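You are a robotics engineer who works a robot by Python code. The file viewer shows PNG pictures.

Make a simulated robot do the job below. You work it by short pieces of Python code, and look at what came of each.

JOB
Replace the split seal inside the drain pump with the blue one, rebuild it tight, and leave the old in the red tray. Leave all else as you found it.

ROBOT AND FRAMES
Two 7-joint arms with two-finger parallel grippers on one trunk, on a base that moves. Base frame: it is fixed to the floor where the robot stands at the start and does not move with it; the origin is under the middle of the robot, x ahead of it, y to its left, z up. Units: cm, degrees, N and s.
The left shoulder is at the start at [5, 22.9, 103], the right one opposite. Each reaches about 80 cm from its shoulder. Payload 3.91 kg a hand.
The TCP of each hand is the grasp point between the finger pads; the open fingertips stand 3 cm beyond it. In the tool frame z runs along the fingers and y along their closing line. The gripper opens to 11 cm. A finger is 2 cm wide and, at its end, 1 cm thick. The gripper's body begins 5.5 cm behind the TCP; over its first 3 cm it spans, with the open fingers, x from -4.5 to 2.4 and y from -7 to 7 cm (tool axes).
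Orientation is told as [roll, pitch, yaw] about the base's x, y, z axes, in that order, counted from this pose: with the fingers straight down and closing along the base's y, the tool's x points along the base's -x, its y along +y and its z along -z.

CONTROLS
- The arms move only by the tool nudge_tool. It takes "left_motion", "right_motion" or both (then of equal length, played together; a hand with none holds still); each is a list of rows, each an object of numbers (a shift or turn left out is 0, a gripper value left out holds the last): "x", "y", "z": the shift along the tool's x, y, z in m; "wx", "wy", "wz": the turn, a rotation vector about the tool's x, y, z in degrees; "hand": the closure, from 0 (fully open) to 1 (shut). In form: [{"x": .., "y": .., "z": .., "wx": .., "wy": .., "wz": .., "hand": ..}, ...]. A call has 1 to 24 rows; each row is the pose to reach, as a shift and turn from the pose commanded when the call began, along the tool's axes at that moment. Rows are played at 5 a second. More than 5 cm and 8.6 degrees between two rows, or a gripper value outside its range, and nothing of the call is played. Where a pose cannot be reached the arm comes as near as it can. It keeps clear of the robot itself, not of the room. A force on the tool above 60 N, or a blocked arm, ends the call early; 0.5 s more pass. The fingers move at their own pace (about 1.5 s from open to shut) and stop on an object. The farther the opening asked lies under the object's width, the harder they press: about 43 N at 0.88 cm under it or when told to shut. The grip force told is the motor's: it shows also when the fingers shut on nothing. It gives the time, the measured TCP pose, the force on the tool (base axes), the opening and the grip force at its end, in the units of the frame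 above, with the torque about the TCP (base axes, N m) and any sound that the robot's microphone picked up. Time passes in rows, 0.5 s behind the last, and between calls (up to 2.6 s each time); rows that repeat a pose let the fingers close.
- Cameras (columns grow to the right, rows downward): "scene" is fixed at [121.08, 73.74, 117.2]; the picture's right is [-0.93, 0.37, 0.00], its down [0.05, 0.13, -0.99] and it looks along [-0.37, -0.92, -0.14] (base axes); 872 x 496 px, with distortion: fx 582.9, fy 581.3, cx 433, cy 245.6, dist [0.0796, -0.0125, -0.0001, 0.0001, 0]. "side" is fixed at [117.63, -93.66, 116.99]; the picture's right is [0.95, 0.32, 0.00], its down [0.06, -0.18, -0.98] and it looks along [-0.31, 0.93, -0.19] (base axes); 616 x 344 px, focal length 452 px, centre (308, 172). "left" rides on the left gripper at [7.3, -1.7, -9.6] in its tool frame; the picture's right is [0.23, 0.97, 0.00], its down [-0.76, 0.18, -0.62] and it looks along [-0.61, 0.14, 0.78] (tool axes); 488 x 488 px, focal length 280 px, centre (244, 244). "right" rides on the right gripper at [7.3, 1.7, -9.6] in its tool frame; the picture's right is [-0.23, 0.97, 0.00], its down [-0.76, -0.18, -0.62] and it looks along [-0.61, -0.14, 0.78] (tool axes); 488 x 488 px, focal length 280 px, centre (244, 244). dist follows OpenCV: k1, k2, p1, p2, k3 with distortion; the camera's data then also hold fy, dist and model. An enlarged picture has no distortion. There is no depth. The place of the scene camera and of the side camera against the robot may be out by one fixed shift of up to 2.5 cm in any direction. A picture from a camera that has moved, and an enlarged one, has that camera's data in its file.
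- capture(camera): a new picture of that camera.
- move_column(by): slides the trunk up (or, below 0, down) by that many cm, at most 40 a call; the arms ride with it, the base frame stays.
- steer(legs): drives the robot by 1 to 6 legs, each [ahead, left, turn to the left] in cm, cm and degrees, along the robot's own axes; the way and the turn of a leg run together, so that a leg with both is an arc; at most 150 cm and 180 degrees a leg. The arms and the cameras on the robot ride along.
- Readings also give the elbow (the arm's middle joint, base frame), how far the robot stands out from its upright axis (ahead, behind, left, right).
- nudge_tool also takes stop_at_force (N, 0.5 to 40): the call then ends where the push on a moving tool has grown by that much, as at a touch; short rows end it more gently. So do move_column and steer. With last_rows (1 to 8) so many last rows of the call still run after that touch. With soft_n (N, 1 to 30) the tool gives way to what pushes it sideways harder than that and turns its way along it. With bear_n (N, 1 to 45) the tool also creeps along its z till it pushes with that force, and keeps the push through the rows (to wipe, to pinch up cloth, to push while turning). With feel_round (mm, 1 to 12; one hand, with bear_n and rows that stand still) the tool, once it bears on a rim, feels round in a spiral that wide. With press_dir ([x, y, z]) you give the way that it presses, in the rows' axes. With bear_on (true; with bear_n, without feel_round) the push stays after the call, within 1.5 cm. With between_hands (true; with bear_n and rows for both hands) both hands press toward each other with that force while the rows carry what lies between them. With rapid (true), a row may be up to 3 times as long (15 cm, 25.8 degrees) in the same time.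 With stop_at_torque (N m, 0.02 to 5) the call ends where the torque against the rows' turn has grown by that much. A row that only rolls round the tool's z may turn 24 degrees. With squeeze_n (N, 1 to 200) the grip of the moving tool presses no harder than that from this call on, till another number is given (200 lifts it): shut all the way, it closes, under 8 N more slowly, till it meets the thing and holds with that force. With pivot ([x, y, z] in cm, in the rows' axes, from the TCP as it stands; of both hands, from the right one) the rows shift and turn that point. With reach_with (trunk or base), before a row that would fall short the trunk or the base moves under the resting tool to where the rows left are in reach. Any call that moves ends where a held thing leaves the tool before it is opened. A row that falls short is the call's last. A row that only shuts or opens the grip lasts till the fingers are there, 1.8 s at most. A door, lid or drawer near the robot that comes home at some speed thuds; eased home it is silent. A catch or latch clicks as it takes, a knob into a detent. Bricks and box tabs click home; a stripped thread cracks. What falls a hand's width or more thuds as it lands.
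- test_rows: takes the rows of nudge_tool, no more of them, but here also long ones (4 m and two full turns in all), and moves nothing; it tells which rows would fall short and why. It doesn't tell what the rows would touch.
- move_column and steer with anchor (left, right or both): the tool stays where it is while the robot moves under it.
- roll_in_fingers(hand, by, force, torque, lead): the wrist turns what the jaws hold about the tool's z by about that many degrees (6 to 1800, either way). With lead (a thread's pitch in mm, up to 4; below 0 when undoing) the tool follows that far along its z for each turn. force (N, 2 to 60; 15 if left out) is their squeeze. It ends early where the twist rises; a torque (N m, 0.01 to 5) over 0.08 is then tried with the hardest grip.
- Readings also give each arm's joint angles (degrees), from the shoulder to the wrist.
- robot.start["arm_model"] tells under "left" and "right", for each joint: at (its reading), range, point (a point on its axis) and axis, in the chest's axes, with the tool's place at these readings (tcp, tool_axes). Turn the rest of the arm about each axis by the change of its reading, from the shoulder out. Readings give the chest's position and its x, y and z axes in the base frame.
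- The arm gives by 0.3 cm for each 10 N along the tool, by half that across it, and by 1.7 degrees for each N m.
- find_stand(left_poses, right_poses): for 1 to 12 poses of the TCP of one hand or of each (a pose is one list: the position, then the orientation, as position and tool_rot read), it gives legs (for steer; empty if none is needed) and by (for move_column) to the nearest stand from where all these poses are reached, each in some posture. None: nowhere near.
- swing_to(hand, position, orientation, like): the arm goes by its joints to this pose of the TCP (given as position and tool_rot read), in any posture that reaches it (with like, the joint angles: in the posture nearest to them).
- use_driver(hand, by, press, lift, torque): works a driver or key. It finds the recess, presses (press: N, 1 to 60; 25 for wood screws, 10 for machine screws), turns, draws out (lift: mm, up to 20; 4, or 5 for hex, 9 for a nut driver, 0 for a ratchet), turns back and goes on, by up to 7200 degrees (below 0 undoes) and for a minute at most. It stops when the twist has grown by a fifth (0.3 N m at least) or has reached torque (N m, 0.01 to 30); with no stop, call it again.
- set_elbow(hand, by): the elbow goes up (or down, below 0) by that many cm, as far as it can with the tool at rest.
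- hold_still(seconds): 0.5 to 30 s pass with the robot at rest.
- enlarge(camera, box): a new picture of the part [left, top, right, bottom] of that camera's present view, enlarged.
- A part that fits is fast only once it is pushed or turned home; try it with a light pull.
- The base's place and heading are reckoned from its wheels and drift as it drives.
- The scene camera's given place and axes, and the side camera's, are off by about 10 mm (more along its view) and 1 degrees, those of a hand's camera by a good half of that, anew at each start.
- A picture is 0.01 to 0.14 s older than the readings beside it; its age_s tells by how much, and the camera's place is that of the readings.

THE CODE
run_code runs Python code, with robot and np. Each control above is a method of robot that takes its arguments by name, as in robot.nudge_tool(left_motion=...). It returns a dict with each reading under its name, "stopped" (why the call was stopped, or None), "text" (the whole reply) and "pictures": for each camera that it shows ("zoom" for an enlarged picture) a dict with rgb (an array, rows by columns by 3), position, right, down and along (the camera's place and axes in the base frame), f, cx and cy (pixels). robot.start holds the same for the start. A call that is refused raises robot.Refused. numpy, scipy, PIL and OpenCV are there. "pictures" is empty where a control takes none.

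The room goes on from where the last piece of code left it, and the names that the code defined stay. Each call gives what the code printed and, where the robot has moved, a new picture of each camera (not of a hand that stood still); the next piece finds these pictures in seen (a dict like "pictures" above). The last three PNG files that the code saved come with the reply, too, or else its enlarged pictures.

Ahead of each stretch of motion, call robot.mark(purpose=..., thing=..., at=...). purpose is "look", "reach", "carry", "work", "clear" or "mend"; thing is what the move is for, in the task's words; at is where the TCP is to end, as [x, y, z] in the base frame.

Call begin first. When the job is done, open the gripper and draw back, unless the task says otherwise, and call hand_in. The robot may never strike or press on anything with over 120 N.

Request:
begin()

```text
The code runs in /workdir/runs/start0.
clock: 0.0
left_position: [41.73, 14.34, 108.79]
left_tool_rot: [0.0, -0.1, 0.0]
left_contact_force: [-0.7, -0.2, 0.6]
left_moment: [0.0, -0.02, 0.0]
left_gripper_width: 10.98
left_finger_force: 0.0
left_joint angles: [113.5, 33.3, -75.6, 92.4, -67.3, 115.2, -113.1]
left_elbow: [29.76, 38.27, 114.23]
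right_position: [36.04, -20.87, 108.26]
right_tool_rot: [0.0, 0.1, 0.0]
right_contact_force: [0.6, 0.4, 1.0]
right_moment: [-0.02, -0.01, 0.0]
right_gripper_width: 10.99
right_finger_force: 0.0
right_joint angles: [117.6, 48.7, -76.9, 107.2, -60.1, 115.2, -112.5]
right_elbow: [24.13, -45.12, 113.57]
trunk travel left (down, up): [-25.0, 25.3]
robot x, y, heading: [0.01, -0.03, -0.1]
stands out: [46.3, 29.5, 45.1, 51.5]
chest position: [-0.0, -0.05, 103.11]
chest axes: [[1.0, 0.0, 0.0], [0.0, 1.0, 0.0], [0.0, 0.0, 1.0]]
at 0 s; pictures: scene, right, left, side
```

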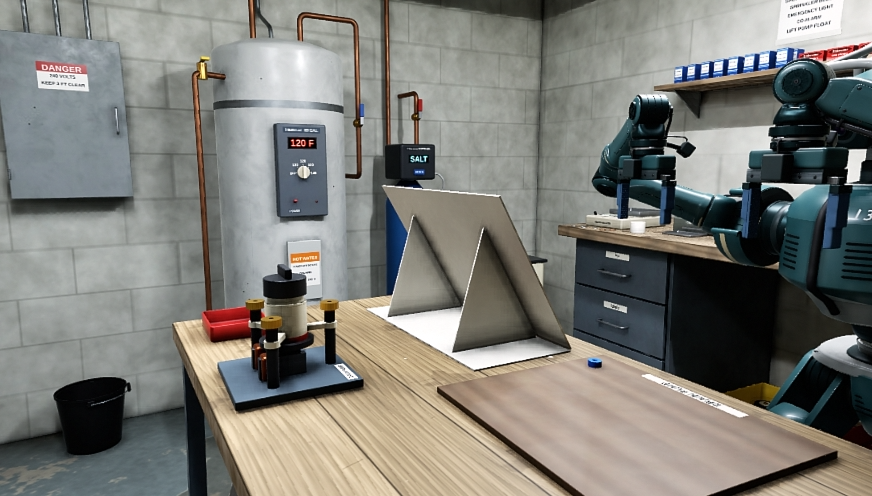

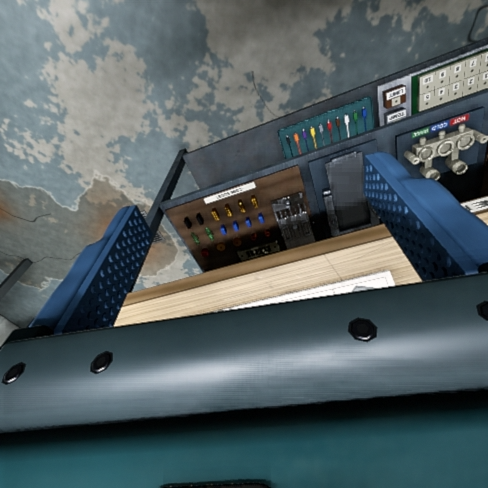

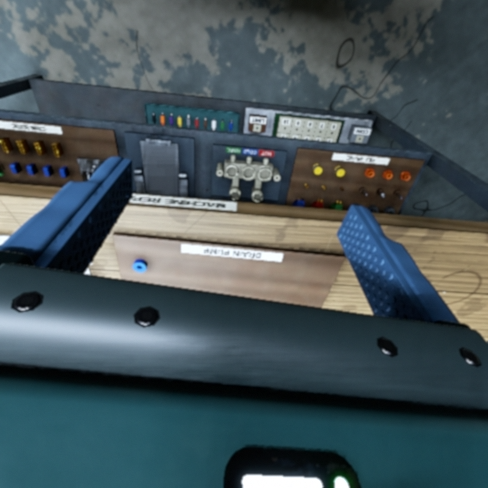

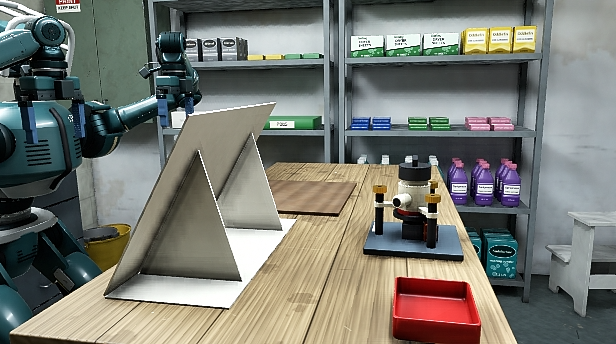

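```python
from PIL import Image
import json
print(robot.start.keys())
for k,v in robot.start['pictures'].items():
    print(k,{a:b for a,b in v.items() if a!='rgb'})
print(json.dumps(robot.start['arm_model'],default=lambda o:o.tolist()))
def save(p,name):
    Image.fromarray(np.asarray(p['rgb']).astype(np.uint8)).save(name)
z1=robot.enlarge(camera='scene',box=[200,250,380,420])['pictures']['zoom']
z2=robot.enlarge(camera='side',box=[350,140,480,270])['pictures']['zoom']
z3=robot.enlarge(camera='scene',box=[560,335,640,395])['pictures']['zoom']
print({a:b for a,b in z1.items() if a!='rgb'}, z1['rgb'].shape)
```

```text
dict_keys(['stopped', 'text', 'clock', 'left_position', 'left_tool_rot', 'left_contact_force', 'left_moment', 'left_gripper_width', 'left_finger_force', 'left_joint angles', 'left_elbow', 'right_position', 'right_tool_rot', 'right_contact_force', 'right_moment', 'right_gripper_width', 'right_finger_force', 'right_joint angles', 'right_elbow', 'trunk travel left (down, up)', 'robot x, y, heading', 'stands out', 'chest position', 'chest axes', 'pictures', 'arm_model'])
scene {'position': array([121.08,  73.74, 117.2 ]), 'right': array([-0.9276,  0.3737,  0.    ]), 'down': array([ 0.0515,  0.1278, -0.9905]), 'along': array([-0.3701, -0.9187, -0.1378]), 'f': 582.9, 'cx': 433.0, 'cy': 245.6, 'fy': 581.3, 'dist': array([ 0.0796, -0.0125, -0.0001,  0.0001,  0.    ]), 'model': 'radial', 'age_s': 0.03}
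right {'position': array([ 28.82, -19.16, 117.89]), 'right': array([ 2.271e-01,  9.739e-01, -4.000e-04]), 'down': array([ 0.7617, -0.1774,  0.6232]), 'along': array([ 0.6069, -0.1418, -0.7821]), 'f': 279.6, 'cx': 244.0, 'cy': 244.0, 'age_s': 0.035}
left {'position': array([ 34.58,  12.48, 118.13]), 'right': array([-2.285e-01,  9.735e-01, -7.000e-04]), 'down': array([0.7611, 0.1791, 0.6234]), 'along': array([ 0.6071,  0.142 , -0.7819]), 'f': 279.6, 'cx': 244.0, 'cy': 244.0, 'age_s': 0.041}
side {'position': array([117.63, -93.66, 116.99]), 'right': array([0.9475, 0.3198, 0.    ]), 'down': array([ 0.0612, -0.1813, -0.9815]), 'along': array([-0.3139,  0.93  , -0.1913]), 'f': 451.5, 'cx': 308.0, 'cy': 172.0, 'age_s': 0.037}
{"left": {"at": [113.48, 33.26, -75.57, 92.37, -67.26, 115.16, -113.13], "range": [[-66.0, 170.0], [-23.0, 147.0], [-147.0, 147.0], [2.0, 144.0], [-164.0, 164.0], [-115.0, 115.0], [-172.0, 172.0]], "point": [[5.0, 16.46, 0.0], [5.0, 22.9, 0.0], [12.13, 28.0, 3.1], [29.55, 38.28, 11.21], [34.53, 31.32, 16.0], [41.79, 14.35, 24.69], [41.8, 14.35, 19.19]], "axis": [[0.0, -1.0, 0.0], [-0.3985, 0.0, 0.9172], [-0.7669, -0.5484, -0.3332], [0.5113, -0.2084, -0.8338], [-0.3557, 0.8318, -0.426], [0.9192, 0.3938, 0.0015], [-0.0018, 0.0003, 1.0]], "slides": [false, false, false, false, false, false, false], "tcp": [41.82, 14.35, 5.69], "tool_axes": [[-1.0, -0.0011, -0.0018], [-0.0011, 1.0, -0.0003], [0.0018, -0.0003, -1.0]]}, "right": {"at": [117.62, 48.68, -76.92, 107.17, -60.05, 115.16, -112.49], "range": [[-66.0, 170.0], [-23.0, 147.0], [-147.0, 147.0], [2.0, 144.0], [-164.0, 164.0], [-115.0, 115.0], [-172.0, 172.0]], "point": [[5.0, -16.46, 0.0], [5.0, -22.9, 0.0], [10.44, -29.88, 2.85], [24.22, -44.89, 10.57], [28.99, -37.92, 15.55], [36.05, -20.86, 24.23], [36.05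, -20.86, 18.73]], "axis": [[0.0, -1.0, 0.0], [0.4635, 0.0, -0.8861], [0.5851, -0.751, 0.3061], [-0.6021, -0.1495, 0.7843], [0.3463, 0.8363, 0.4252], [-0.9239, 0.3825, 0.0], [0.0, 0.0, -1.0]], "slides": [false, false, false, false, false, false, false], "tcp": [36.05, -20.86, 5.23], "tool_axes": [[-1.0, 0.0, 0.0], [0.0, 1.0, 0.0], [0.0, 0.0, -1.0]]}}
{'position': array([121.08,  73.74, 117.2 ]), 'right': array([-0.9276,  0.3737,  0.    ]), 'down': array([ 0.0515,  0.1278, -0.9905]), 'along': array([-0.3701, -0.9187, -0.1378]), 'f': 1722.1, 'cx': 853.6, 'cy': -12.9, 'age_s': 0.03} (500, 872, 3)
at 0 s; pictures: 002_zoom.png, 003_zoom.png, 004_zoom.png
```

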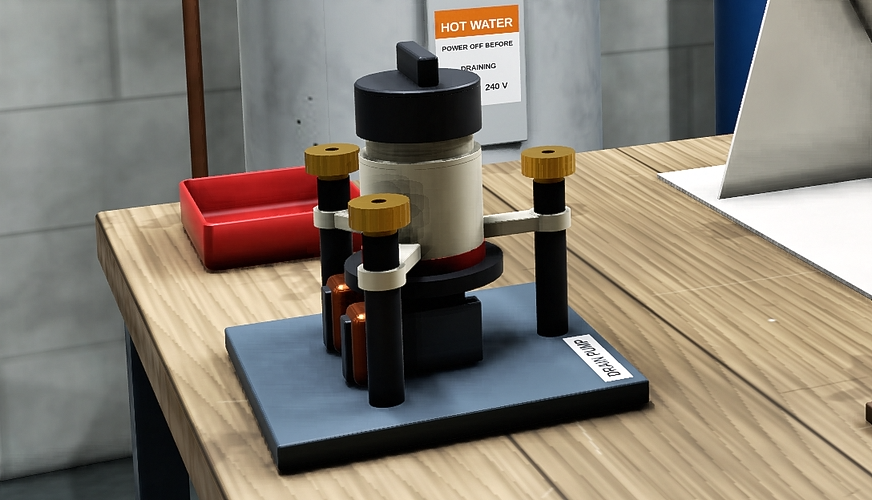

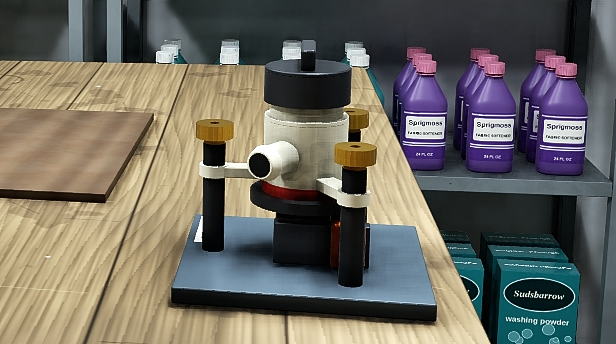

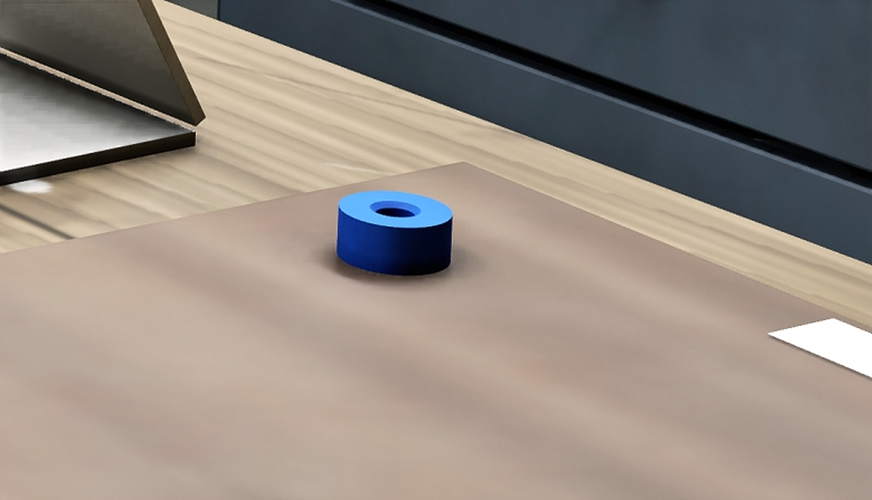

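```python
import cv2
from scipy.spatial.transform import Rotation as Rot
np.set_printoptions(precision=2,suppress=True)
def ray(p,u,v):
    if 'dist' in p and p.get('dist') is not None:
        K=np.array([[p['f'],0,p['cx']],[0,p.get('fy',p['f']),p['cy']],[0,0,1]])
        x,y=cv2.undistortPoints(np.array([[[u,v]]],float),K,np.array(p['dist'],float))[0,0]
    else:
        x=(u-p['cx'])/p['f']; y=(v-p['cy'])/p.get('fy',p['f'])
    d=x*np.array(p['right'])+y*np.array(p['down'])+np.array(p['along'])
    return np.array(p['position'],float),d/np.linalg.norm(d)
def proj(p,X):
    d=np.array(X,float)-p['position']
    c=np.array([d@p['right'],d@p['down'],d@p['along']])
    x,y=c[0]/c[2],c[1]/c[2]
    if 'dist' in p and p.get('dist') is not None:
        k=p['dist'];r2=x*x+y*y;s=1+k[0]*r2+k[1]*r2*r2
        x,y=x*s,y*s
    return np.array([p['cx']+p['f']*x,p['cy']+p.get('fy',p['f'])*y])
def tri(*obs):
    A=np.zeros((3,3));b=np.zeros(3);R=[]
    for p,u,v in obs:
        o,d=ray(p,u,v);M=np.eye(3)-np.outer(d,d);A+=M;b+=M@o;R.append((o,M))
    X=np.linalg.solve(A,b)
    return X,[round(float(np.linalg.norm(M@(X-o))),2) for o,M in R]
def onz(p,u,v,z):
    o,d=ray(p,u,v);return o+d*(z-o[2])/d[2]
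P0=robot.start['pictures']
print('nut front(robot side)',tri((z1,548,150),(z2,215,123)))
print('nut -y',tri((z1,332,147),(z2,355,145)))
print('nut +y',tri((z1,379,199),(z2,350,110)))
print('cap tab',tri((z1,417,48),(z2,309,41)))
print('plate c1',tri((z1,648,381),(z2,192,216)))
print('plate c2',tri((z1,278,447),(z2,415,226)))
print('plate c3',tri((z1,225,328),(z2,436,305)))
sc,sd=P0['scene'],P0['side']
print('sign top +y',tri((sc,499,196),(sd,276,102)))
print('sign top -y',tri((sc,382,186),(sd,187,115)))
print('sign base -y +x',tri((sc,367,309),(sd,229,307)))
print('sign base +y +x',tri((sc,474,370),(sd,296,220)))
print('mat +x -y',tri((sc,437,388),(sd,339,212)))
print('seal',tri((z3,395,208),(P0['left'],140,265)))
za=robot.enlarge(camera='right',box=[200,250,410,330])['pictures']['zoom']
zb=robot.enlarge(camera='scene',box=[235,258,340,345])['pictures']['zoom']
zc=robot.enlarge(camera='side',box=[365,150,460,235])['pictures']['zoom']
```

```text
nut front(robot side) (array([103.82,  -9.22,  97.58]), [0.19, 0.19])
nut -y (array([113.81, -12.95,  97.7 ]), [0.1, 0.1])
nut +y (array([112.81,  -1.88,  97.73]), [0.15, 0.15])
cap tab (array([110.14,  -7.14, 103.53]), [0.33, 0.33])
plate c1 (array([100.96,  -1.47,  87.98]), [0.23, 0.23])
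plate c2 (array([117.81,   1.09,  88.24]), [0.07, 0.07])
plate c3 (array([119.33, -15.76,  88.18]), [0.11, 0.11])
sign top +y (array([ 79.72,  -2.77, 112.89]), [0.3, 0.3])
sign top -y (array([ 84.99, -44.44, 112.95]), [0.21, 0.21])
sign base -y +x (array([ 89.08, -42.9 ,  86.96]), [0.02, 0.02])
sign base +y +x (array([83.9 , -1.91, 86.81]), [0.15, 0.15])
mat +x -y (array([92.34,  4.36, 87.65]), [0.28, 0.28])
seal (array([66.17,  3.59, 87.54]), [0.36, 0.36])
at 0 s; pictures: 005_zoom.png, 006_zoom.png, 007_zoom.png
```

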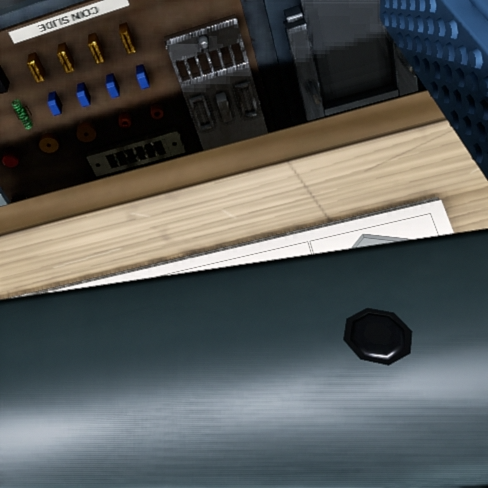

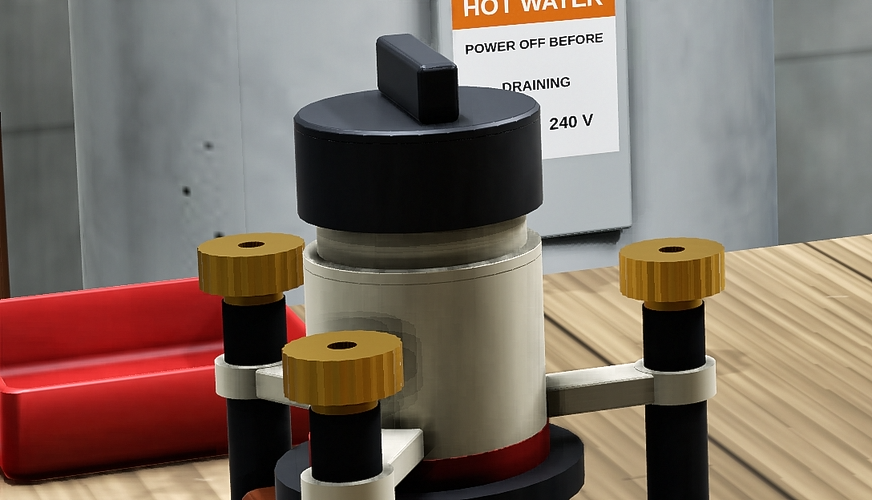

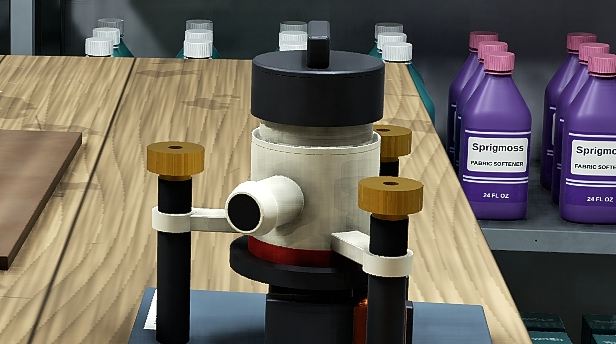

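```python
zt=86.6
for n,p,u,v in [('tbl +x-y',sc,173,323),('tbl +x edge',sc,243,495),('tbl -x edge',sc,872,450),('tbl -x edge',sc,570,337),('tbl -x-y',sd,10,333),('tbl -x+y',sd,275,163),('tbl +x+y',sd,437,165),('tbl +x edge',sd,517,343),
  ('mat',sc,437,391),('mat',sc,837,455),('mat',sc,603,356),('mat',sd,356,183),('mat',sd,339,214),('signbase',sc,570,351),('signbase',sd,104,298)]:
    print(n,onz(p,u,v,zt))
L=P0['left'];Rr=P0['right']
for n,p,u,v in [('edge',L,130,206),('edge',L,340,218),('edge',L,480,232),('edge R',Rr,130,300),('edge R',Rr,385,238),('mat',L,113,235),('mat',L,345,256),('seal',L,140,265)]:
    print(n,onz(p,u,v,zt))
print('tray',tri((sc,202,312),(sd,481,326)),tri((sc,211,324),(sd,469,282)))
for n,p,u,v in [('bucket',sc,95,450),('wall',sc,0,443),('wall',sc,180,412),('stool',sd,547,300),('stool',sd,580,318),('shelf',sd,528,302),('shelf',sd,460,300),('leg',L,186,150),('leg',Rr,186,150),('leg',L,38,76),('leg',L,375,112)]:
    print(n,onz(p,u,v,0))
for poses in ([[110,-8,104,0,0,0]],[[110,-8,115,0,0,0],[110,-8,95,0,0,0]]):
    print(robot.find_stand(left_poses=poses)['text'])
    print(robot.find_stand(right_poses=poses)['text'])
zd=robot.enlarge(camera='left',box=[0,60,488,330])['pictures']['zoom']
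ze=robot.enlarge(camera='scene',box=[560,20,872,496])['pictures']['zoom']
zf=robot.enlarge(camera='side',box=[0,0,260,344])['pictures']['zoom']
```

```text
tbl +x-y [126.1  -48.15  86.6 ]
tbl +x edge [118.19  19.37  86.6 ]
tbl -x edge [54.75 34.34 86.6 ]
tbl -x edge [ 60.56 -11.12  86.6 ]
tbl -x-y [ 66.12 -56.93  86.6 ]
tbl -x+y [49.61 67.41 86.6 ]
tbl +x+y [110.01  83.1   86.6 ]
tbl +x edge [125.61 -39.18  86.6 ]
mat [92.13  3.34 86.6 ]
mat [59.33 33.91 86.6 ]
mat [61.76 -0.51 86.6 ]
mat [87.74 41.84 86.6 ]
mat [91.48  6.9  86.6 ]
signbase [65.2 -4.5 86.6]
signbase [ 70.27 -45.65  86.6 ]
edge [56.3   2.32 86.6 ]
edge [51.76 29.73 86.6 ]
edge [49.45 49.73 86.6 ]
edge R [ 60.57 -46.51  86.6 ]
edge R [56.55 -5.27 86.6 ]
mat [61.71 -0.1  86.6 ]
mat [57.84 33.41 86.6 ]
seal [66.73  3.61 86.6 ]
tray (array([121.1 , -42.23,  89.67]), [0.17, 0.17]) (array([119.86, -31.13,  90.06]), [0.21, 0.21])
bucket [ 162.69 -193.8     0.  ]
wall [ 199.24 -217.44    0.  ]
wall [ 132.13 -219.88    0.  ]
stool [168.71 167.42   0.  ]
stool [181.27 151.05  -0.  ]
shelf [158.46 161.51   0.  ]
shelf [123.22 152.07   0.  ]
leg [82.08 -1.84  0.  ]
leg [ 64.93 -52.95   0.  ]
leg [ 67.09 -57.3    0.  ]
leg [50.02 68.83  0.  ]
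legs: [[97.5, -82.5, 0.0]]
by: 20.0
legs: None
by: None
legs: [[105.0, -82.5, 0.0]]
by: 20.0
legs: None
by: None
at 0 s; pictures: scene, side, 012_zoom.png, 013_zoom.png, 014_zoom.png
```

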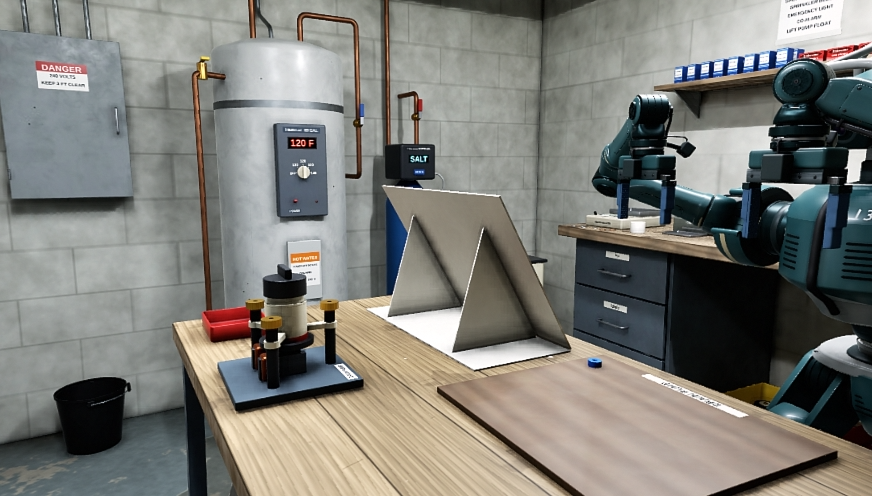

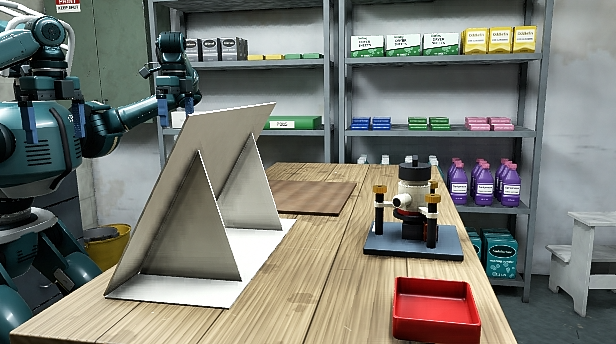

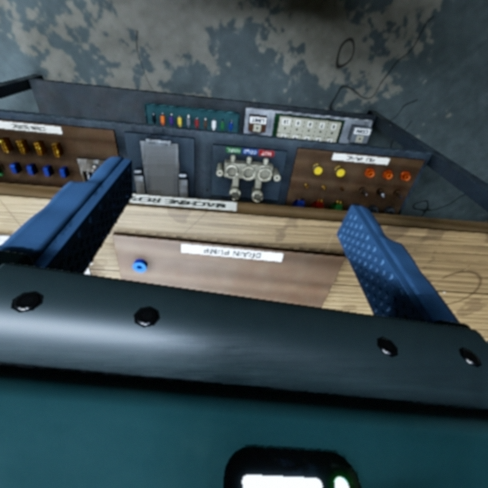

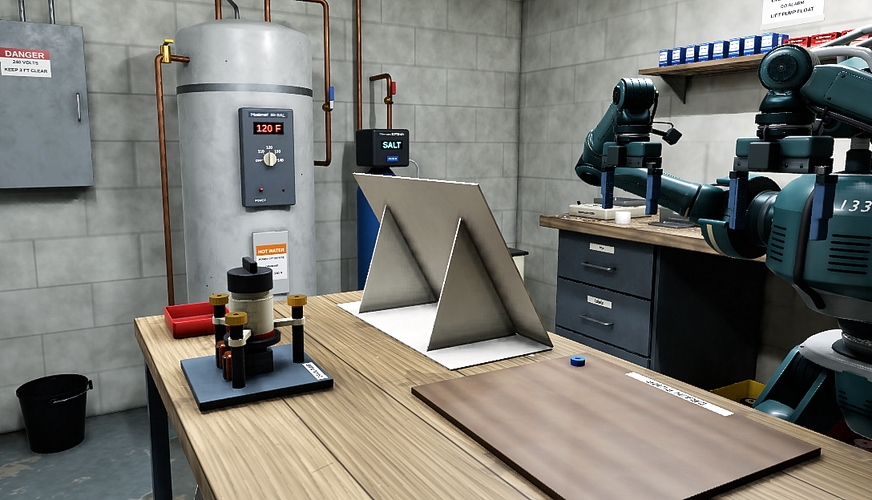

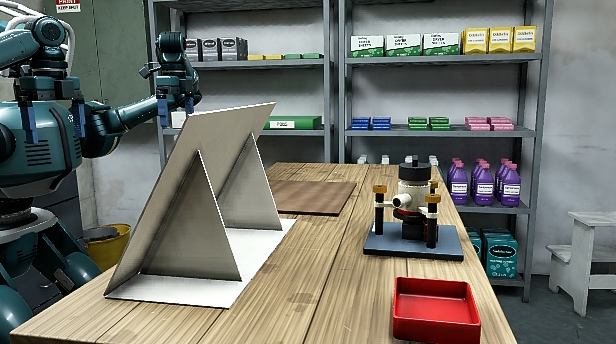

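```python
R0=np.diag([-1.,1,-1])
def RM(rpy): return Rot.from_euler('xyz',rpy,degrees=True).as_matrix()@R0
def RPY(R): return Rot.from_matrix(R@R0.T).as_euler('xyz',degrees=True)
ST=dict(robot.start)
def upd(r):
    for k,v in r.items():
        if k not in('pictures',): ST[k]=v
    return r
def pose(h): return np.array(ST[h+'_position'],float),RM(ST[h+'_tool_rot'])
CAM={}
for h in('left','right'):
    p,R=pose(h);c=P0[h]
    CAM[h]=dict(t=R.T@(c['position']-p),right=R.T@c['right'],down=R.T@c['down'],along=R.T@c['along'])
print(CAM)
def vcam(h,p,R):
    c=CAM[h]
    return dict(position=np.array(p)+R@c['t'],right=R@c['right'],down=R@c['down'],along=R@c['along'],f=279.6,cx=244.,cy=244.)
def mkrow(p0,Ra,p,R,g=None):
    d=Ra.T@(np.array(p)-p0)/100;w=Rot.from_matrix(Ra.T@R).as_rotvec(degrees=True)
    r=dict(x=float(d[0]),y=float(d[1]),z=float(d[2]),wx=float(w[0]),wy=float(w[1]),wz=float(w[2]))
    if g is not None:r['hand']=float(np.clip(g,0,1))
    return r
signpts=[(65.2,-4.5,87),(70.3,-45.7,87),(79.7,-2.8,113),(85,-44.4,113)]
for p,rpy in [((42,-22,112),(0,-50,0)),((42,-24,114),(0,-50,10)),((42,-24,116),(-8,-50,15)),((40,-22,112),(0,-58,10)),((42,-24,116),(10,-52,0))]:
    c=vcam('right',p,RM(rpy));print(p,rpy,[proj(c,s).round() for s in signpts])
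p0,Ra=pose('right')
print(robot.test_rows(right_motion=[mkrow(p0,Ra,(42,-24,114),RM((0,-55,10)))])['text'])
p0,Ra=pose('left')
print(robot.test_rows(left_motion=[mkrow(p0,Ra,(62,6,100),RM((0,0,0))),mkrow(p0,Ra,(66.5,3.6,90),RM((0,0,0)))])['text'])
p0,Ra=pose('right')
print(robot.test_rows(right_motion=[mkrow(p0,Ra,(62,6,100),RM((0,0,0))),mkrow(p0,Ra,(66.5,3.6,90),RM((0,0,0)))])['text'])
```

```text
{'left': {'t': array([ 7.13, -1.86, -9.35]), 'right': array([0.23, 0.97, 0.  ]), 'down': array([-0.76,  0.18, -0.62]), 'along': array([-0.61,  0.14,  0.78])}, 'right': {'t': array([ 7.24,  1.71, -9.62]), 'right': array([-0.23,  0.97,  0.  ]), 'down': array([-0.76, -0.18, -0.62]), 'along': array([-0.61, -0.14,  0.78])}}
(42, -22, 112) (0, -50, 0) [array([378.,  13.]), array([ 97., 116.]), array([390., 231.]), array([170., 269.])]
(42, -24, 114) (0, -50, 10) [array([349.,  23.]), array([60., 94.]), array([353., 226.]), array([134., 265.])]
(42, -24, 116) (-8, -50, 15) [array([373.,   9.]), array([77., 61.]), array([359., 220.]), array([137., 241.])]
(40, -22, 112) (0, -58, 10) [array([332.,   3.]), array([32., 81.]), array([335., 208.]), array([125., 249.])]
(42, -24, 116) (10, -52, 0) [array([328., -18.]), array([46., 96.]), array([355., 195.]), array([142., 259.])]
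every row is in reach
left hand would fall short: row 1, 2 (row 1: the arm is stretched; short by 0.8 cm and 0.0 degrees; no clear posture reaches the last pose from here; it does with the base 10.0 cm ahead and 0.0 to the left; it does with the tool turned by [0.0, -30.0, 0.0] degrees about the base axes; with reach_with the robot looks for a place from which the rows are in reach)
right hand would fall short: row 1, 2 (row 1: the arm is stretched; short by 5.8 cm and 0.0 degrees; no clear posture reaches the last pose from here; it does with the base 20.0 cm ahead and 0.0 to the left; with reach_with the robot looks for a place from which the rows are in reach)
at 0 s; pictures: scene, side
```

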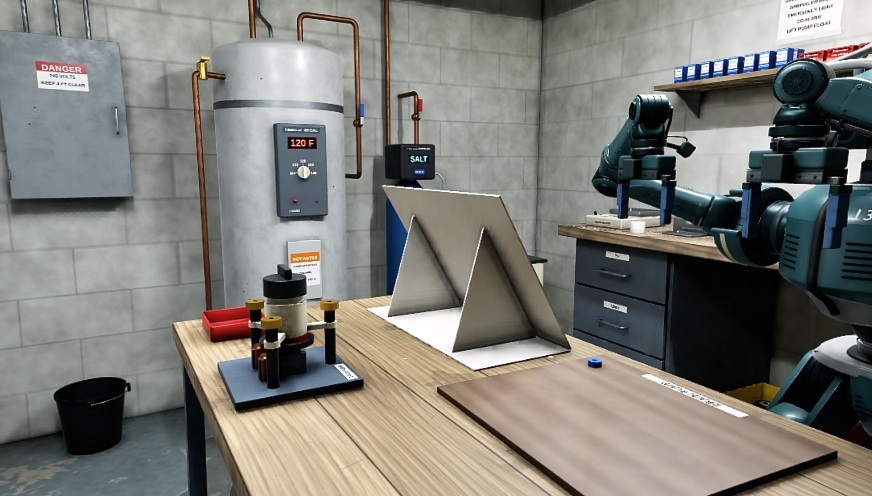

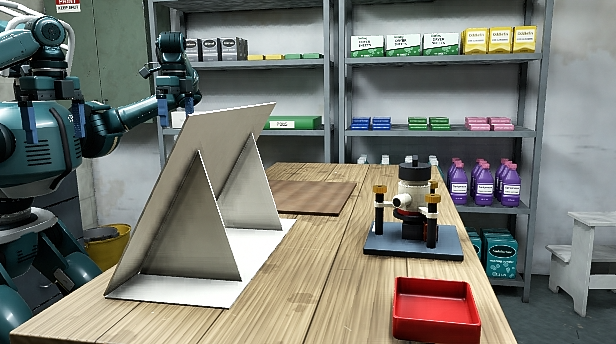

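```python
from scipy.spatial.transform import Slerp
from scipy.interpolate import PchipInterpolator
CMD={h:pose(h) for h in('left','right')}
def path(p0,Ra,wps,n=None,vs=3.6,ws=7.0,ease=True):
    """poses along waypoints [(p,R),...], rounded corners, eased"""
    ps=[np.array(p0,float)]+[np.array(w[0],float) for w in wps];Rs=[Ra]+[w[1] for w in wps]
    cost=[max(np.linalg.norm(ps[i+1]-ps[i])/vs,np.degrees(Rot.from_matrix(Rs[i].T@Rs[i+1]).magnitude())/ws,1e-3) for i in range(len(wps))]
    s=np.r_[0,np.cumsum(cost)]
    if n is None:n=int(min(24,max(2,np.ceil(s[-1]*(1.15 if ease else 1))+(1 if ease else 0))))
    t=np.arange(1,n+1)/n
    if ease:
        a=min(0.25,2.0/n);v=1/(1-a)
        t=np.where(t<a,v*t*t/(2*a),np.where(t>1-a,1-v*(1-t)**2/(2*a),v*(t-a/2)))
    t=np.clip(t*s[-1],0,s[-1])
    P=PchipInterpolator(s,np.array(ps))(t) if len(ps)>2 else np.array([ps[0]+(ps[1]-ps[0])*x/s[-1] for x in t])
    Q=Slerp(s,Rot.from_matrix(np.array(Rs)))(t).as_matrix()
    return list(zip(P,Q))
def brief(r):
    print('t',r.get('clock'),'stopped:',r.get('stopped'))
    for l in r['text'].split('\n'):
        if not l.startswith(('clock','chest axes','stands out')): print('  ',l)
def rows_for(h,poses,g=None):
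    p0,Ra=CMD[h];n=len(poses)
    gs=g if isinstance(g,(list,np.ndarray)) else [g]*n
    return [mkrow(p0,Ra,p,R,gg) for (p,R),gg in zip(poses,gs)]
def go(left=None,right=None,gl=None,gr=None,n=None,vs=3.6,ws=7.0,test=False,quiet=False,hold=0,**kw):
    W={h:w for h,w in(('left',left),('right',right)) if w is not None}
    if n is None:n=max(len(path(*CMD[h],w,vs=vs,ws=ws)) for h,w in W.items())
    a={}
    for h,w in W.items():
        ps=path(*CMD[h],w,n=n);ps+=[ps[-1]]*hold
        a[h+'_motion']=rows_for(h,ps,gl if h=='left' else gr)
    if test:
        t=robot.test_rows(**a)['text'];print(t);return t
    r=upd(robot.nudge_tool(**a,**kw))
    for h,w in W.items():
        p,R=pose(h)
        if r['stopped'] is None and not any(k in kw for k in('bear_n','soft_n')) and np.linalg.norm(p-w[-1][0])<1.0: CMD[h]=(np.array(w[-1][0],float),w[-1][1])
        else: CMD[h]=(p,R)
    if not quiet:brief(r)
    return r
def sync():
    for h in('left','right'):CMD[h]=pose(h)
robot.mark(purpose='look',thing='service sheet of the drain pump',at=[42,-24,116])
r=go(right=[((42,-24,116),RM((-8,-50,15)))])
S=robot.enlarge(camera='right',box=[70,0,380,260])['pictures']['zoom']
```

```text
t 2.5 stopped: None
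   left_position: [41.72, 14.32, 108.8]
   left_tool_rot: [0.0, -0.1, 0.0]
   left_contact_force: [-0.6, -0.6, 0.1]
   left_moment: [0.02, 0.01, -0.02]
   left_gripper_width: 10.98
   left_finger_force: 0.0
   left_joint angles: [113.4, 33.3, -75.6, 92.5, -67.3, 115.1, -113.1]
   left_elbow: [29.76, 38.27, 114.23]
   right_position: [41.89, -23.95, 116.12]
   right_tool_rot: [-8.0, -50.0, 15.2]
   right_contact_force: [-1.0, -0.2, 0.0]
   right_moment: [0.0, -0.01, 0.03]
   right_gripper_width: 10.99
   right_finger_force: 0.2
   right_joint angles: [130.6, 62.4, -81.1, 120.9, -91.9, 89.3, -131.6]
   right_elbow: [16.91, -49.16, 113.86]
   right joints allow a turn about the tool's z of: [300.0, -40.0]
   trunk travel left (down, up): [-25.0, 25.3]
   robot x, y, heading: [0.01, -0.03, -0.1]
   chest position: [0.05, -0.04, 103.0]
at 2 s; pictures: scene, right, side, 021_zoom.png
```

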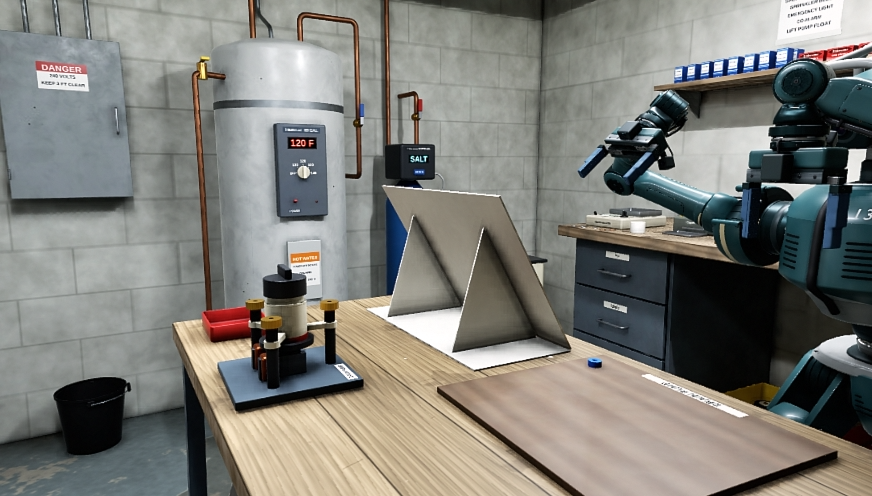

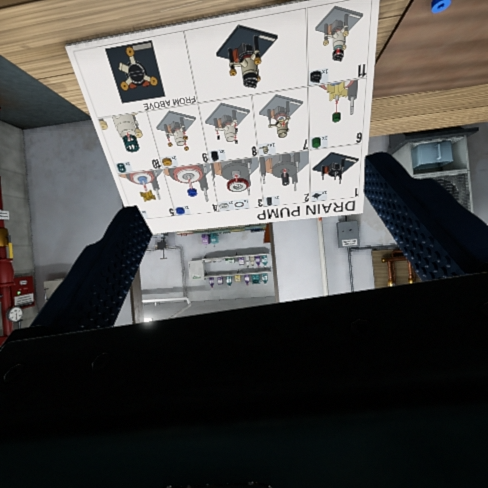

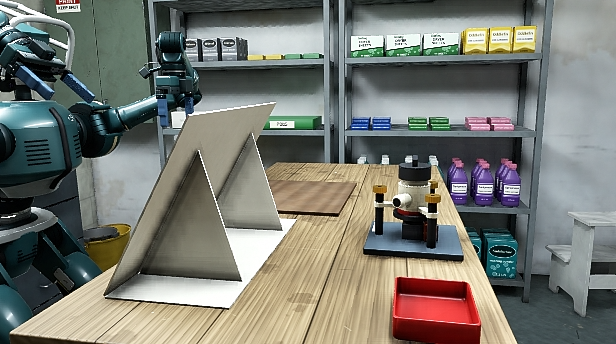

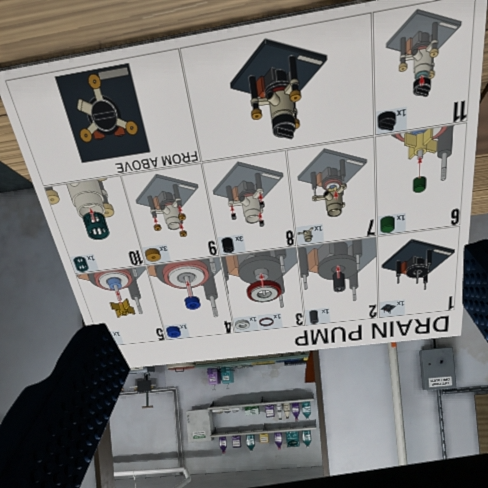

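```python
base=robot.capture(camera='right')['pictures']['right']
K=6
mos=np.zeros((260*K,340*K,3),np.uint8)
x0,y0=50,0
for yy in range(0,240,75):
    for xx in range(55,385,75):
        z=robot.enlarge(camera='right',box=[xx,yy,xx+81,yy+81])['pictures']['zoom']
        s=z['f']/base['f']
        # map zoom px -> mosaic px
        A=np.array([[K/s,0,K*(244-z['cx']/s-x0)],[0,K/s,K*(244-z['cy']/s-y0)]])
        w=cv2.warpAffine(z['rgb'].astype(np.uint8),A,(mos.shape[1],mos.shape[0]),flags=cv2.INTER_CUBIC)
        m=np.zeros(z['rgb'].shape[:2],np.uint8);m[4:-4,4:-4]=1
        m=cv2.warpAffine(m,A,(mos.shape[1],mos.shape[0]),flags=cv2.INTER_NEAREST)>0
        mos[m]=w[m]
src=np.float32([[363,213],[138,236],[65,47],[379,-10]]);src=(src-[x0,y0])*K
dst=np.float32([[0,0],[2100,0],[2100,1485],[0,1485]])
H=cv2.getPerspectiveTransform(np.float32(src),dst)
sheet=cv2.warpPerspective(mos,H,(2100,1485),flags=cv2.INTER_CUBIC)
Image.fromarray(sheet[100:1060,0:1300]).save('s1.png')
Image.fromarray(sheet[100:1060,800:2100]).save('s2.png')
Image.fromarray(sheet[950:,:]).save('s3.png')
```

```text
at 2 s; pictures: s1.png, s2.png
```

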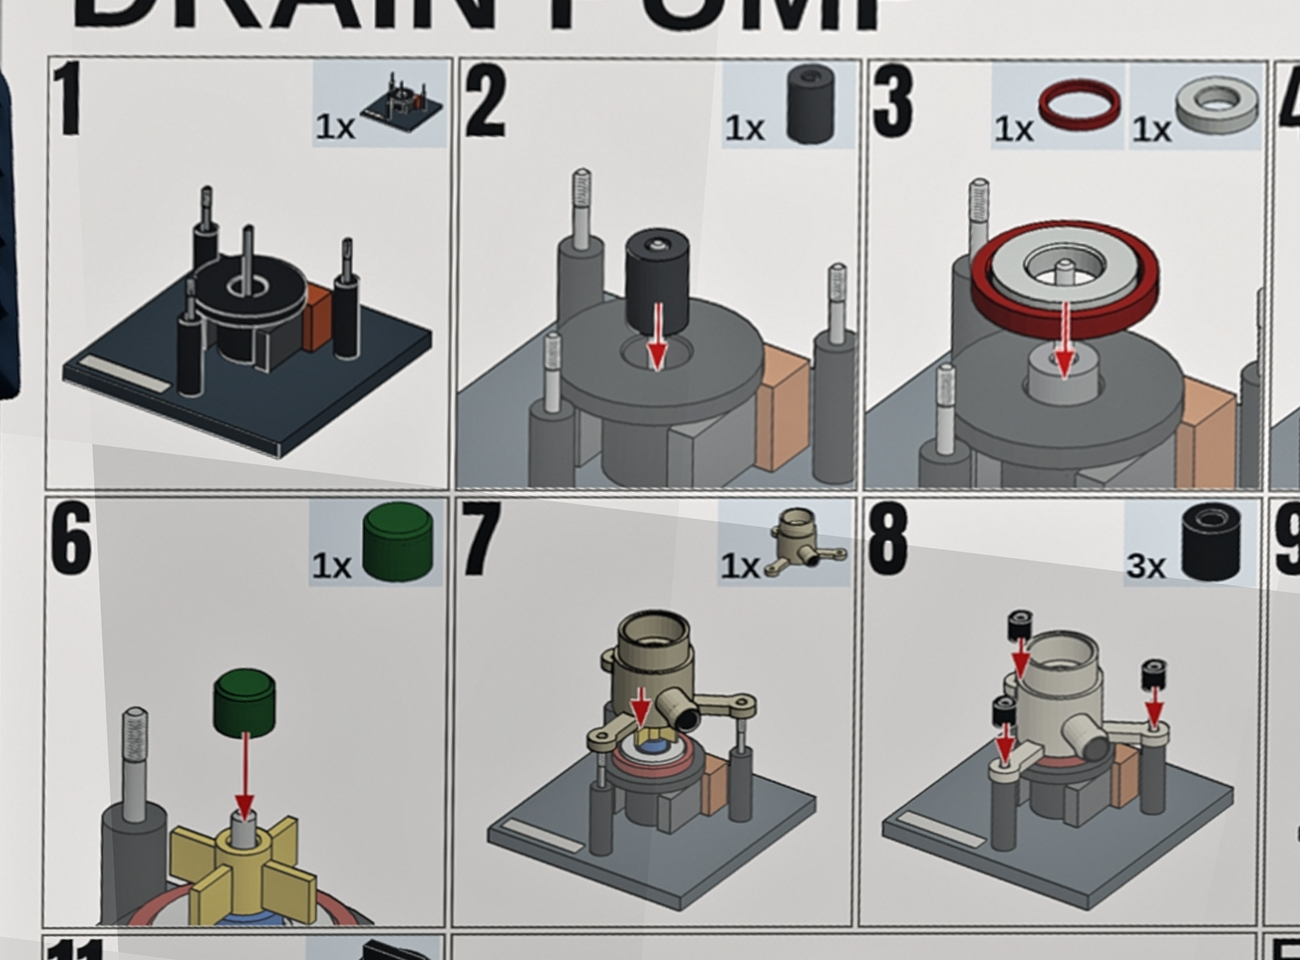

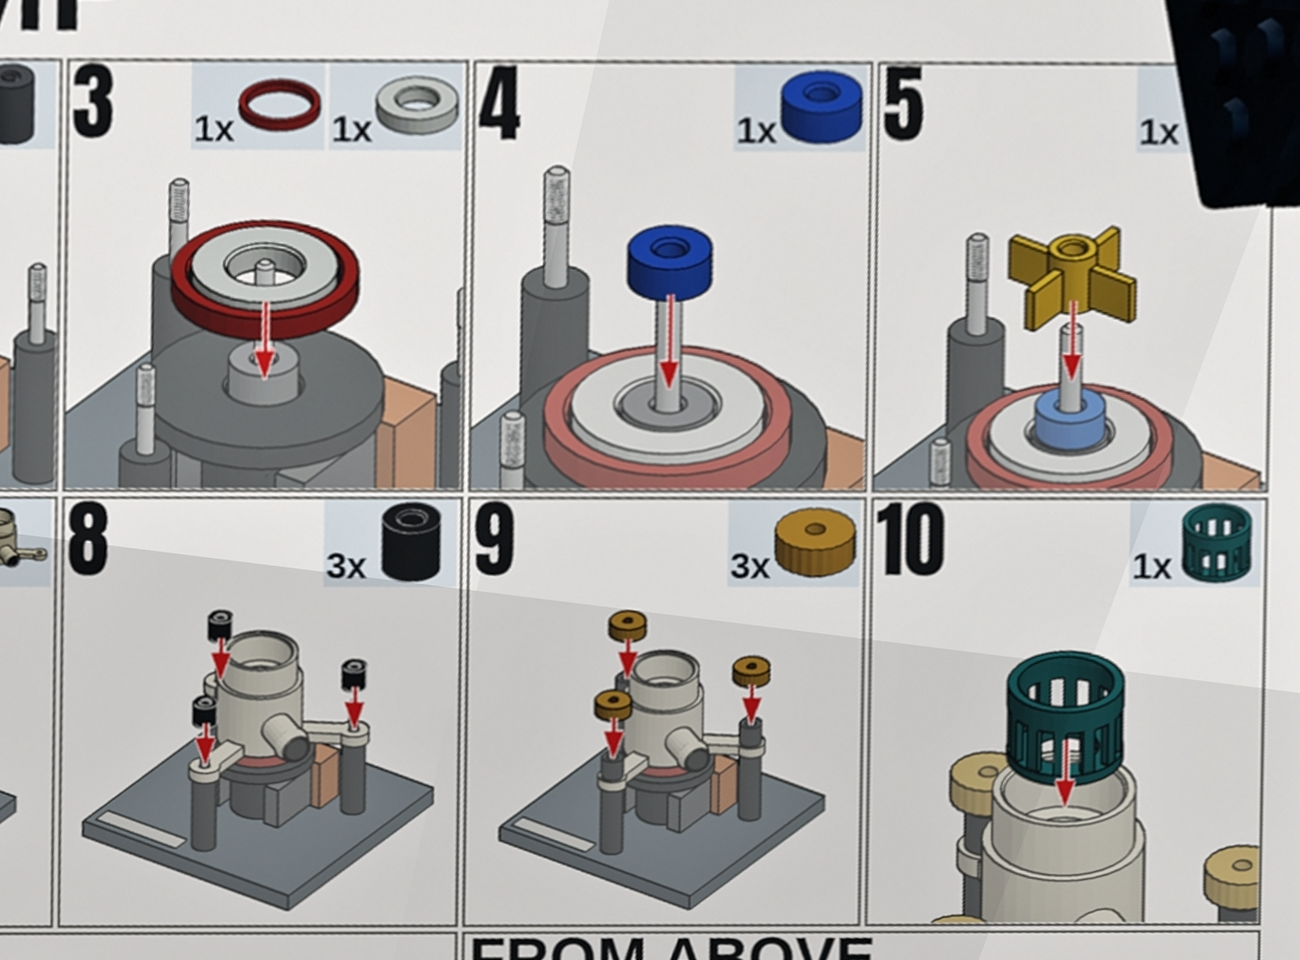

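View /workdir/runs/start0/s3.png

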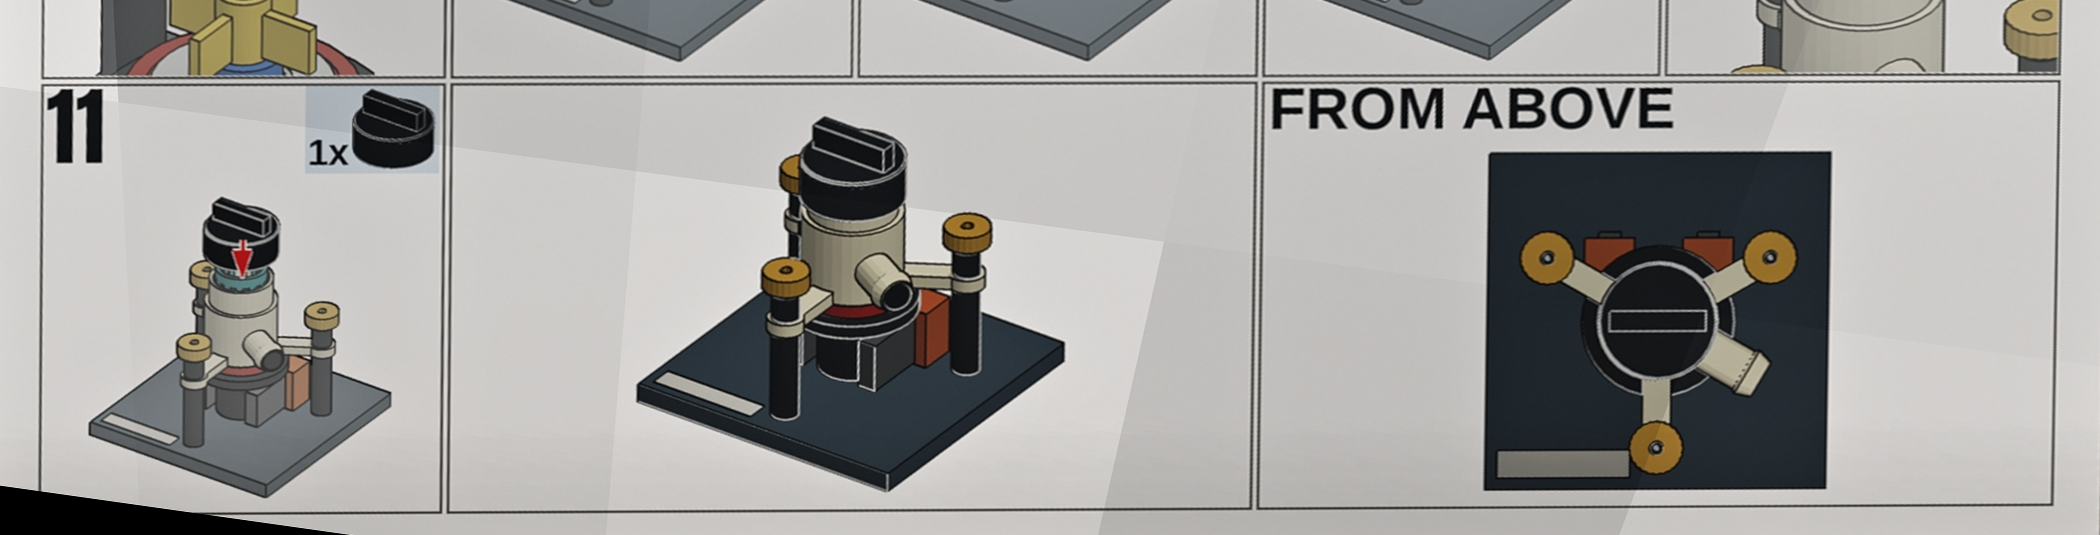

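```python
AM=robot.start['arm_model']
def fk(h,q,allp=False):
    m=AM[h];Rc=np.eye(3);tc=np.zeros(3);pts=[];axs=[]
    for i in range(7):
        a=np.array(m['axis'][i],float);a/=np.linalg.norm(a);p=np.array(m['point'][i],float)
        pts.append(Rc@p+tc);axs.append(Rc@a)
        Ri=Rot.from_rotvec(a*np.radians(q[i]-m['at'][i])).as_matrix()
        tc=Rc@(p-Ri@p)+tc;Rc=Rc@Ri
    P=Rc@np.array(m['tcp'])+tc;R=Rc@np.array(m['tool_axes']).T
    return (P,R,np.array(pts),np.array(axs)) if allp else (P,R)
def ik(h,p,R,q0,it=80):
    q=np.array(q0,float);rg=np.array(AM[h]['range'])
    for _ in range(it):
        P,Rr_,pts,axs=fk(h,q,True)
        e=np.r_[(p-P)/20,Rot.from_matrix(R@Rr_.T).as_rotvec()]
        J=np.array([np.r_[np.cross(axs[i],P-pts[i])/20,axs[i]] for i in range(7)]).T
        free=np.ones(7)
        for _ in range(3):
            Jf=J*free;dq=np.degrees(Jf.T@np.linalg.solve(Jf@Jf.T+1e-3*np.eye(6),e))
            bad=((q+dq>rg[:,1])&(q>=rg[:,1]-1e-6))|((q+dq<rg[:,0])&(q<=rg[:,0]+1e-6))
            if not bad.any():break
            free[bad]=0
        m=np.abs(dq).max()
        if m>10:dq*=10/m
        q=np.clip(q+dq,rg[:,0],rg[:,1])
        if np.linalg.norm(e)<1e-4:break
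    return q,np.linalg.norm(e[:3])*20,np.degrees(np.linalg.norm(e[3:])),pts[3]
def Rz(a):return Rot.from_euler('z',a,degrees=True).as_matrix()
def ikw(h,p,R,basep,q0=None,cz=103.):
    Rb=Rz(basep[2]);c=np.array([basep[0],basep[1],cz])
    q,e1,e2,el=ik(h,Rb.T@(np.array(p,float)-c),Rb.T@R,q0 if q0 is not None else ST[h+'_joint angles'])
    return q,round(e1,2),round(e2,1),Rb@el+c
print(fk('right',ST['right_joint angles'])[0]+ST['chest position'],ST['right_position'])
for b in [(12,0,0),(0,0,-45),(8,0,-35),(8,0,-50),(10,10,-45)]:
    for yw in(-60,-45,75):
        print(b,yw,ikw('left',(66.5,3.6,90.3),RM((0,0,yw)),b))
zs=robot.enlarge(camera='right',box=[400,0,481,81])['pictures']['zoom']
zl=robot.enlarge(camera='left',box=[100,225,181,306])['pictures']['zoom']
zg=robot.enlarge(camera='scene',box=[720,130,872,260])['pictures']['zoom']
```

```text
[ 41.99 -23.88 115.93] [41.89, -23.95, 116.12]
(12, 0, 0) -60 (array([  92.98,   16.68,  -83.22,   73.16,  -91.81,   96.6 , -172.  ]), np.float64(2.49), np.float64(11.8), array([ 46.89,  29.93, 107.72]))
(12, 0, 0) -45 (array([  94.32,   10.83,  -84.84,   65.37,  -88.62,   97.19, -170.18]), np.float64(0.0), np.float64(0.0), array([ 47.72,  26.77, 105.5 ]))
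(12, 0, 0) 75 (array([ 98.89,  10.93, -92.88,  65.36, -81.57,  92.57, -50.59]), np.float64(0.0), np.float64(0.0), array([ 47.46,  26.81, 107.67]))
(0, 0, -45) -60 (array([ 102.85,   76.28,  -94.57,   91.39,  -91.04,   97.34, -172.  ]), np.float64(1.73), np.float64(9.4), array([ 47.  ,  27.24, 105.92]))
(0, 0, -45) -45 (array([  93.3 ,   74.75,  -82.7 ,   83.87,  -90.26,  100.52, -170.84]), np.float64(0.0), np.float64(0.0), array([ 47.6 ,  26.34, 103.83]))
(0, 0, -45) 75 (array([100.27,  74.84, -91.52,  83.86, -88.22,  98.64, -50.88]), np.float64(0.0), np.float64(0.0), array([ 47.5 ,  26.46, 104.74]))
(8, 0, -35) -60 (array([  87.04,   64.94,  -74.8 ,   97.33,  -90.  ,  102.61, -172.  ]), np.float64(0.19), np.float64(0.9), array([ 53.06,  29.69, 102.76]))
(8, 0, -35) -45 (array([  92.5 ,   65.41,  -81.9 ,   96.74,  -87.72,  100.18, -158.39]), np.float64(0.0), np.float64(0.0), array([ 52.94,  29.89, 103.92]))
(8, 0, -35) 75 (array([100.49,  65.59, -92.22,  96.73, -84.82,  96.77, -38.63]), np.float64(0.0), np.float64(0.0), array([ 52.74,  30.08, 105.59]))
(8, 0, -50) -60 (array([ 116.2 ,   91.42, -104.  ,  108.61,  -86.84,  101.82, -172.  ]), np.float64(0.1), np.float64(0.5), array([ 53.35,  29.87, 103.09]))
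(8, 0, -50) -45 (array([  93.84,   91.45,  -82.08,  108.35,  -86.34,  101.19, -157.74]), np.float64(0.0), np.float64(0.0), array([ 53.29,  29.94, 103.36]))
(8, 0, -50) 75 (array([103.1 ,  91.45, -91.16, 108.34, -86.51, 101.44, -37.75]), np.float64(0.0), np.float64(0.0), array([ 53.3 ,  29.93, 103.24]))
(10, 10, -45) -60 (array([  92.12,   66.63,  -81.26,  101.  ,  -87.1 ,  100.33, -160.3 ]), np.float64(0.0), np.float64(0.0), array([ 59.26,  32.26, 103.83]))
(10, 10, -45) -45 (array([  93.  ,   66.68,  -82.37,  101.  ,  -86.82,   99.96, -145.32]), np.float64(0.0), np.float64(0.0), array([ 59.24,  32.29, 104.  ]))
(10, 10, -45) 75 (array([101.61,  66.82, -93.19, 100.99, -84.08,  96.48, -25.62]), np.float64(0.0), np.float64(0.0), array([ 59.06,  32.51, 105.72]))
at 2 s; pictures: 044_zoom.png, 045_zoom.png, 046_zoom.png
```

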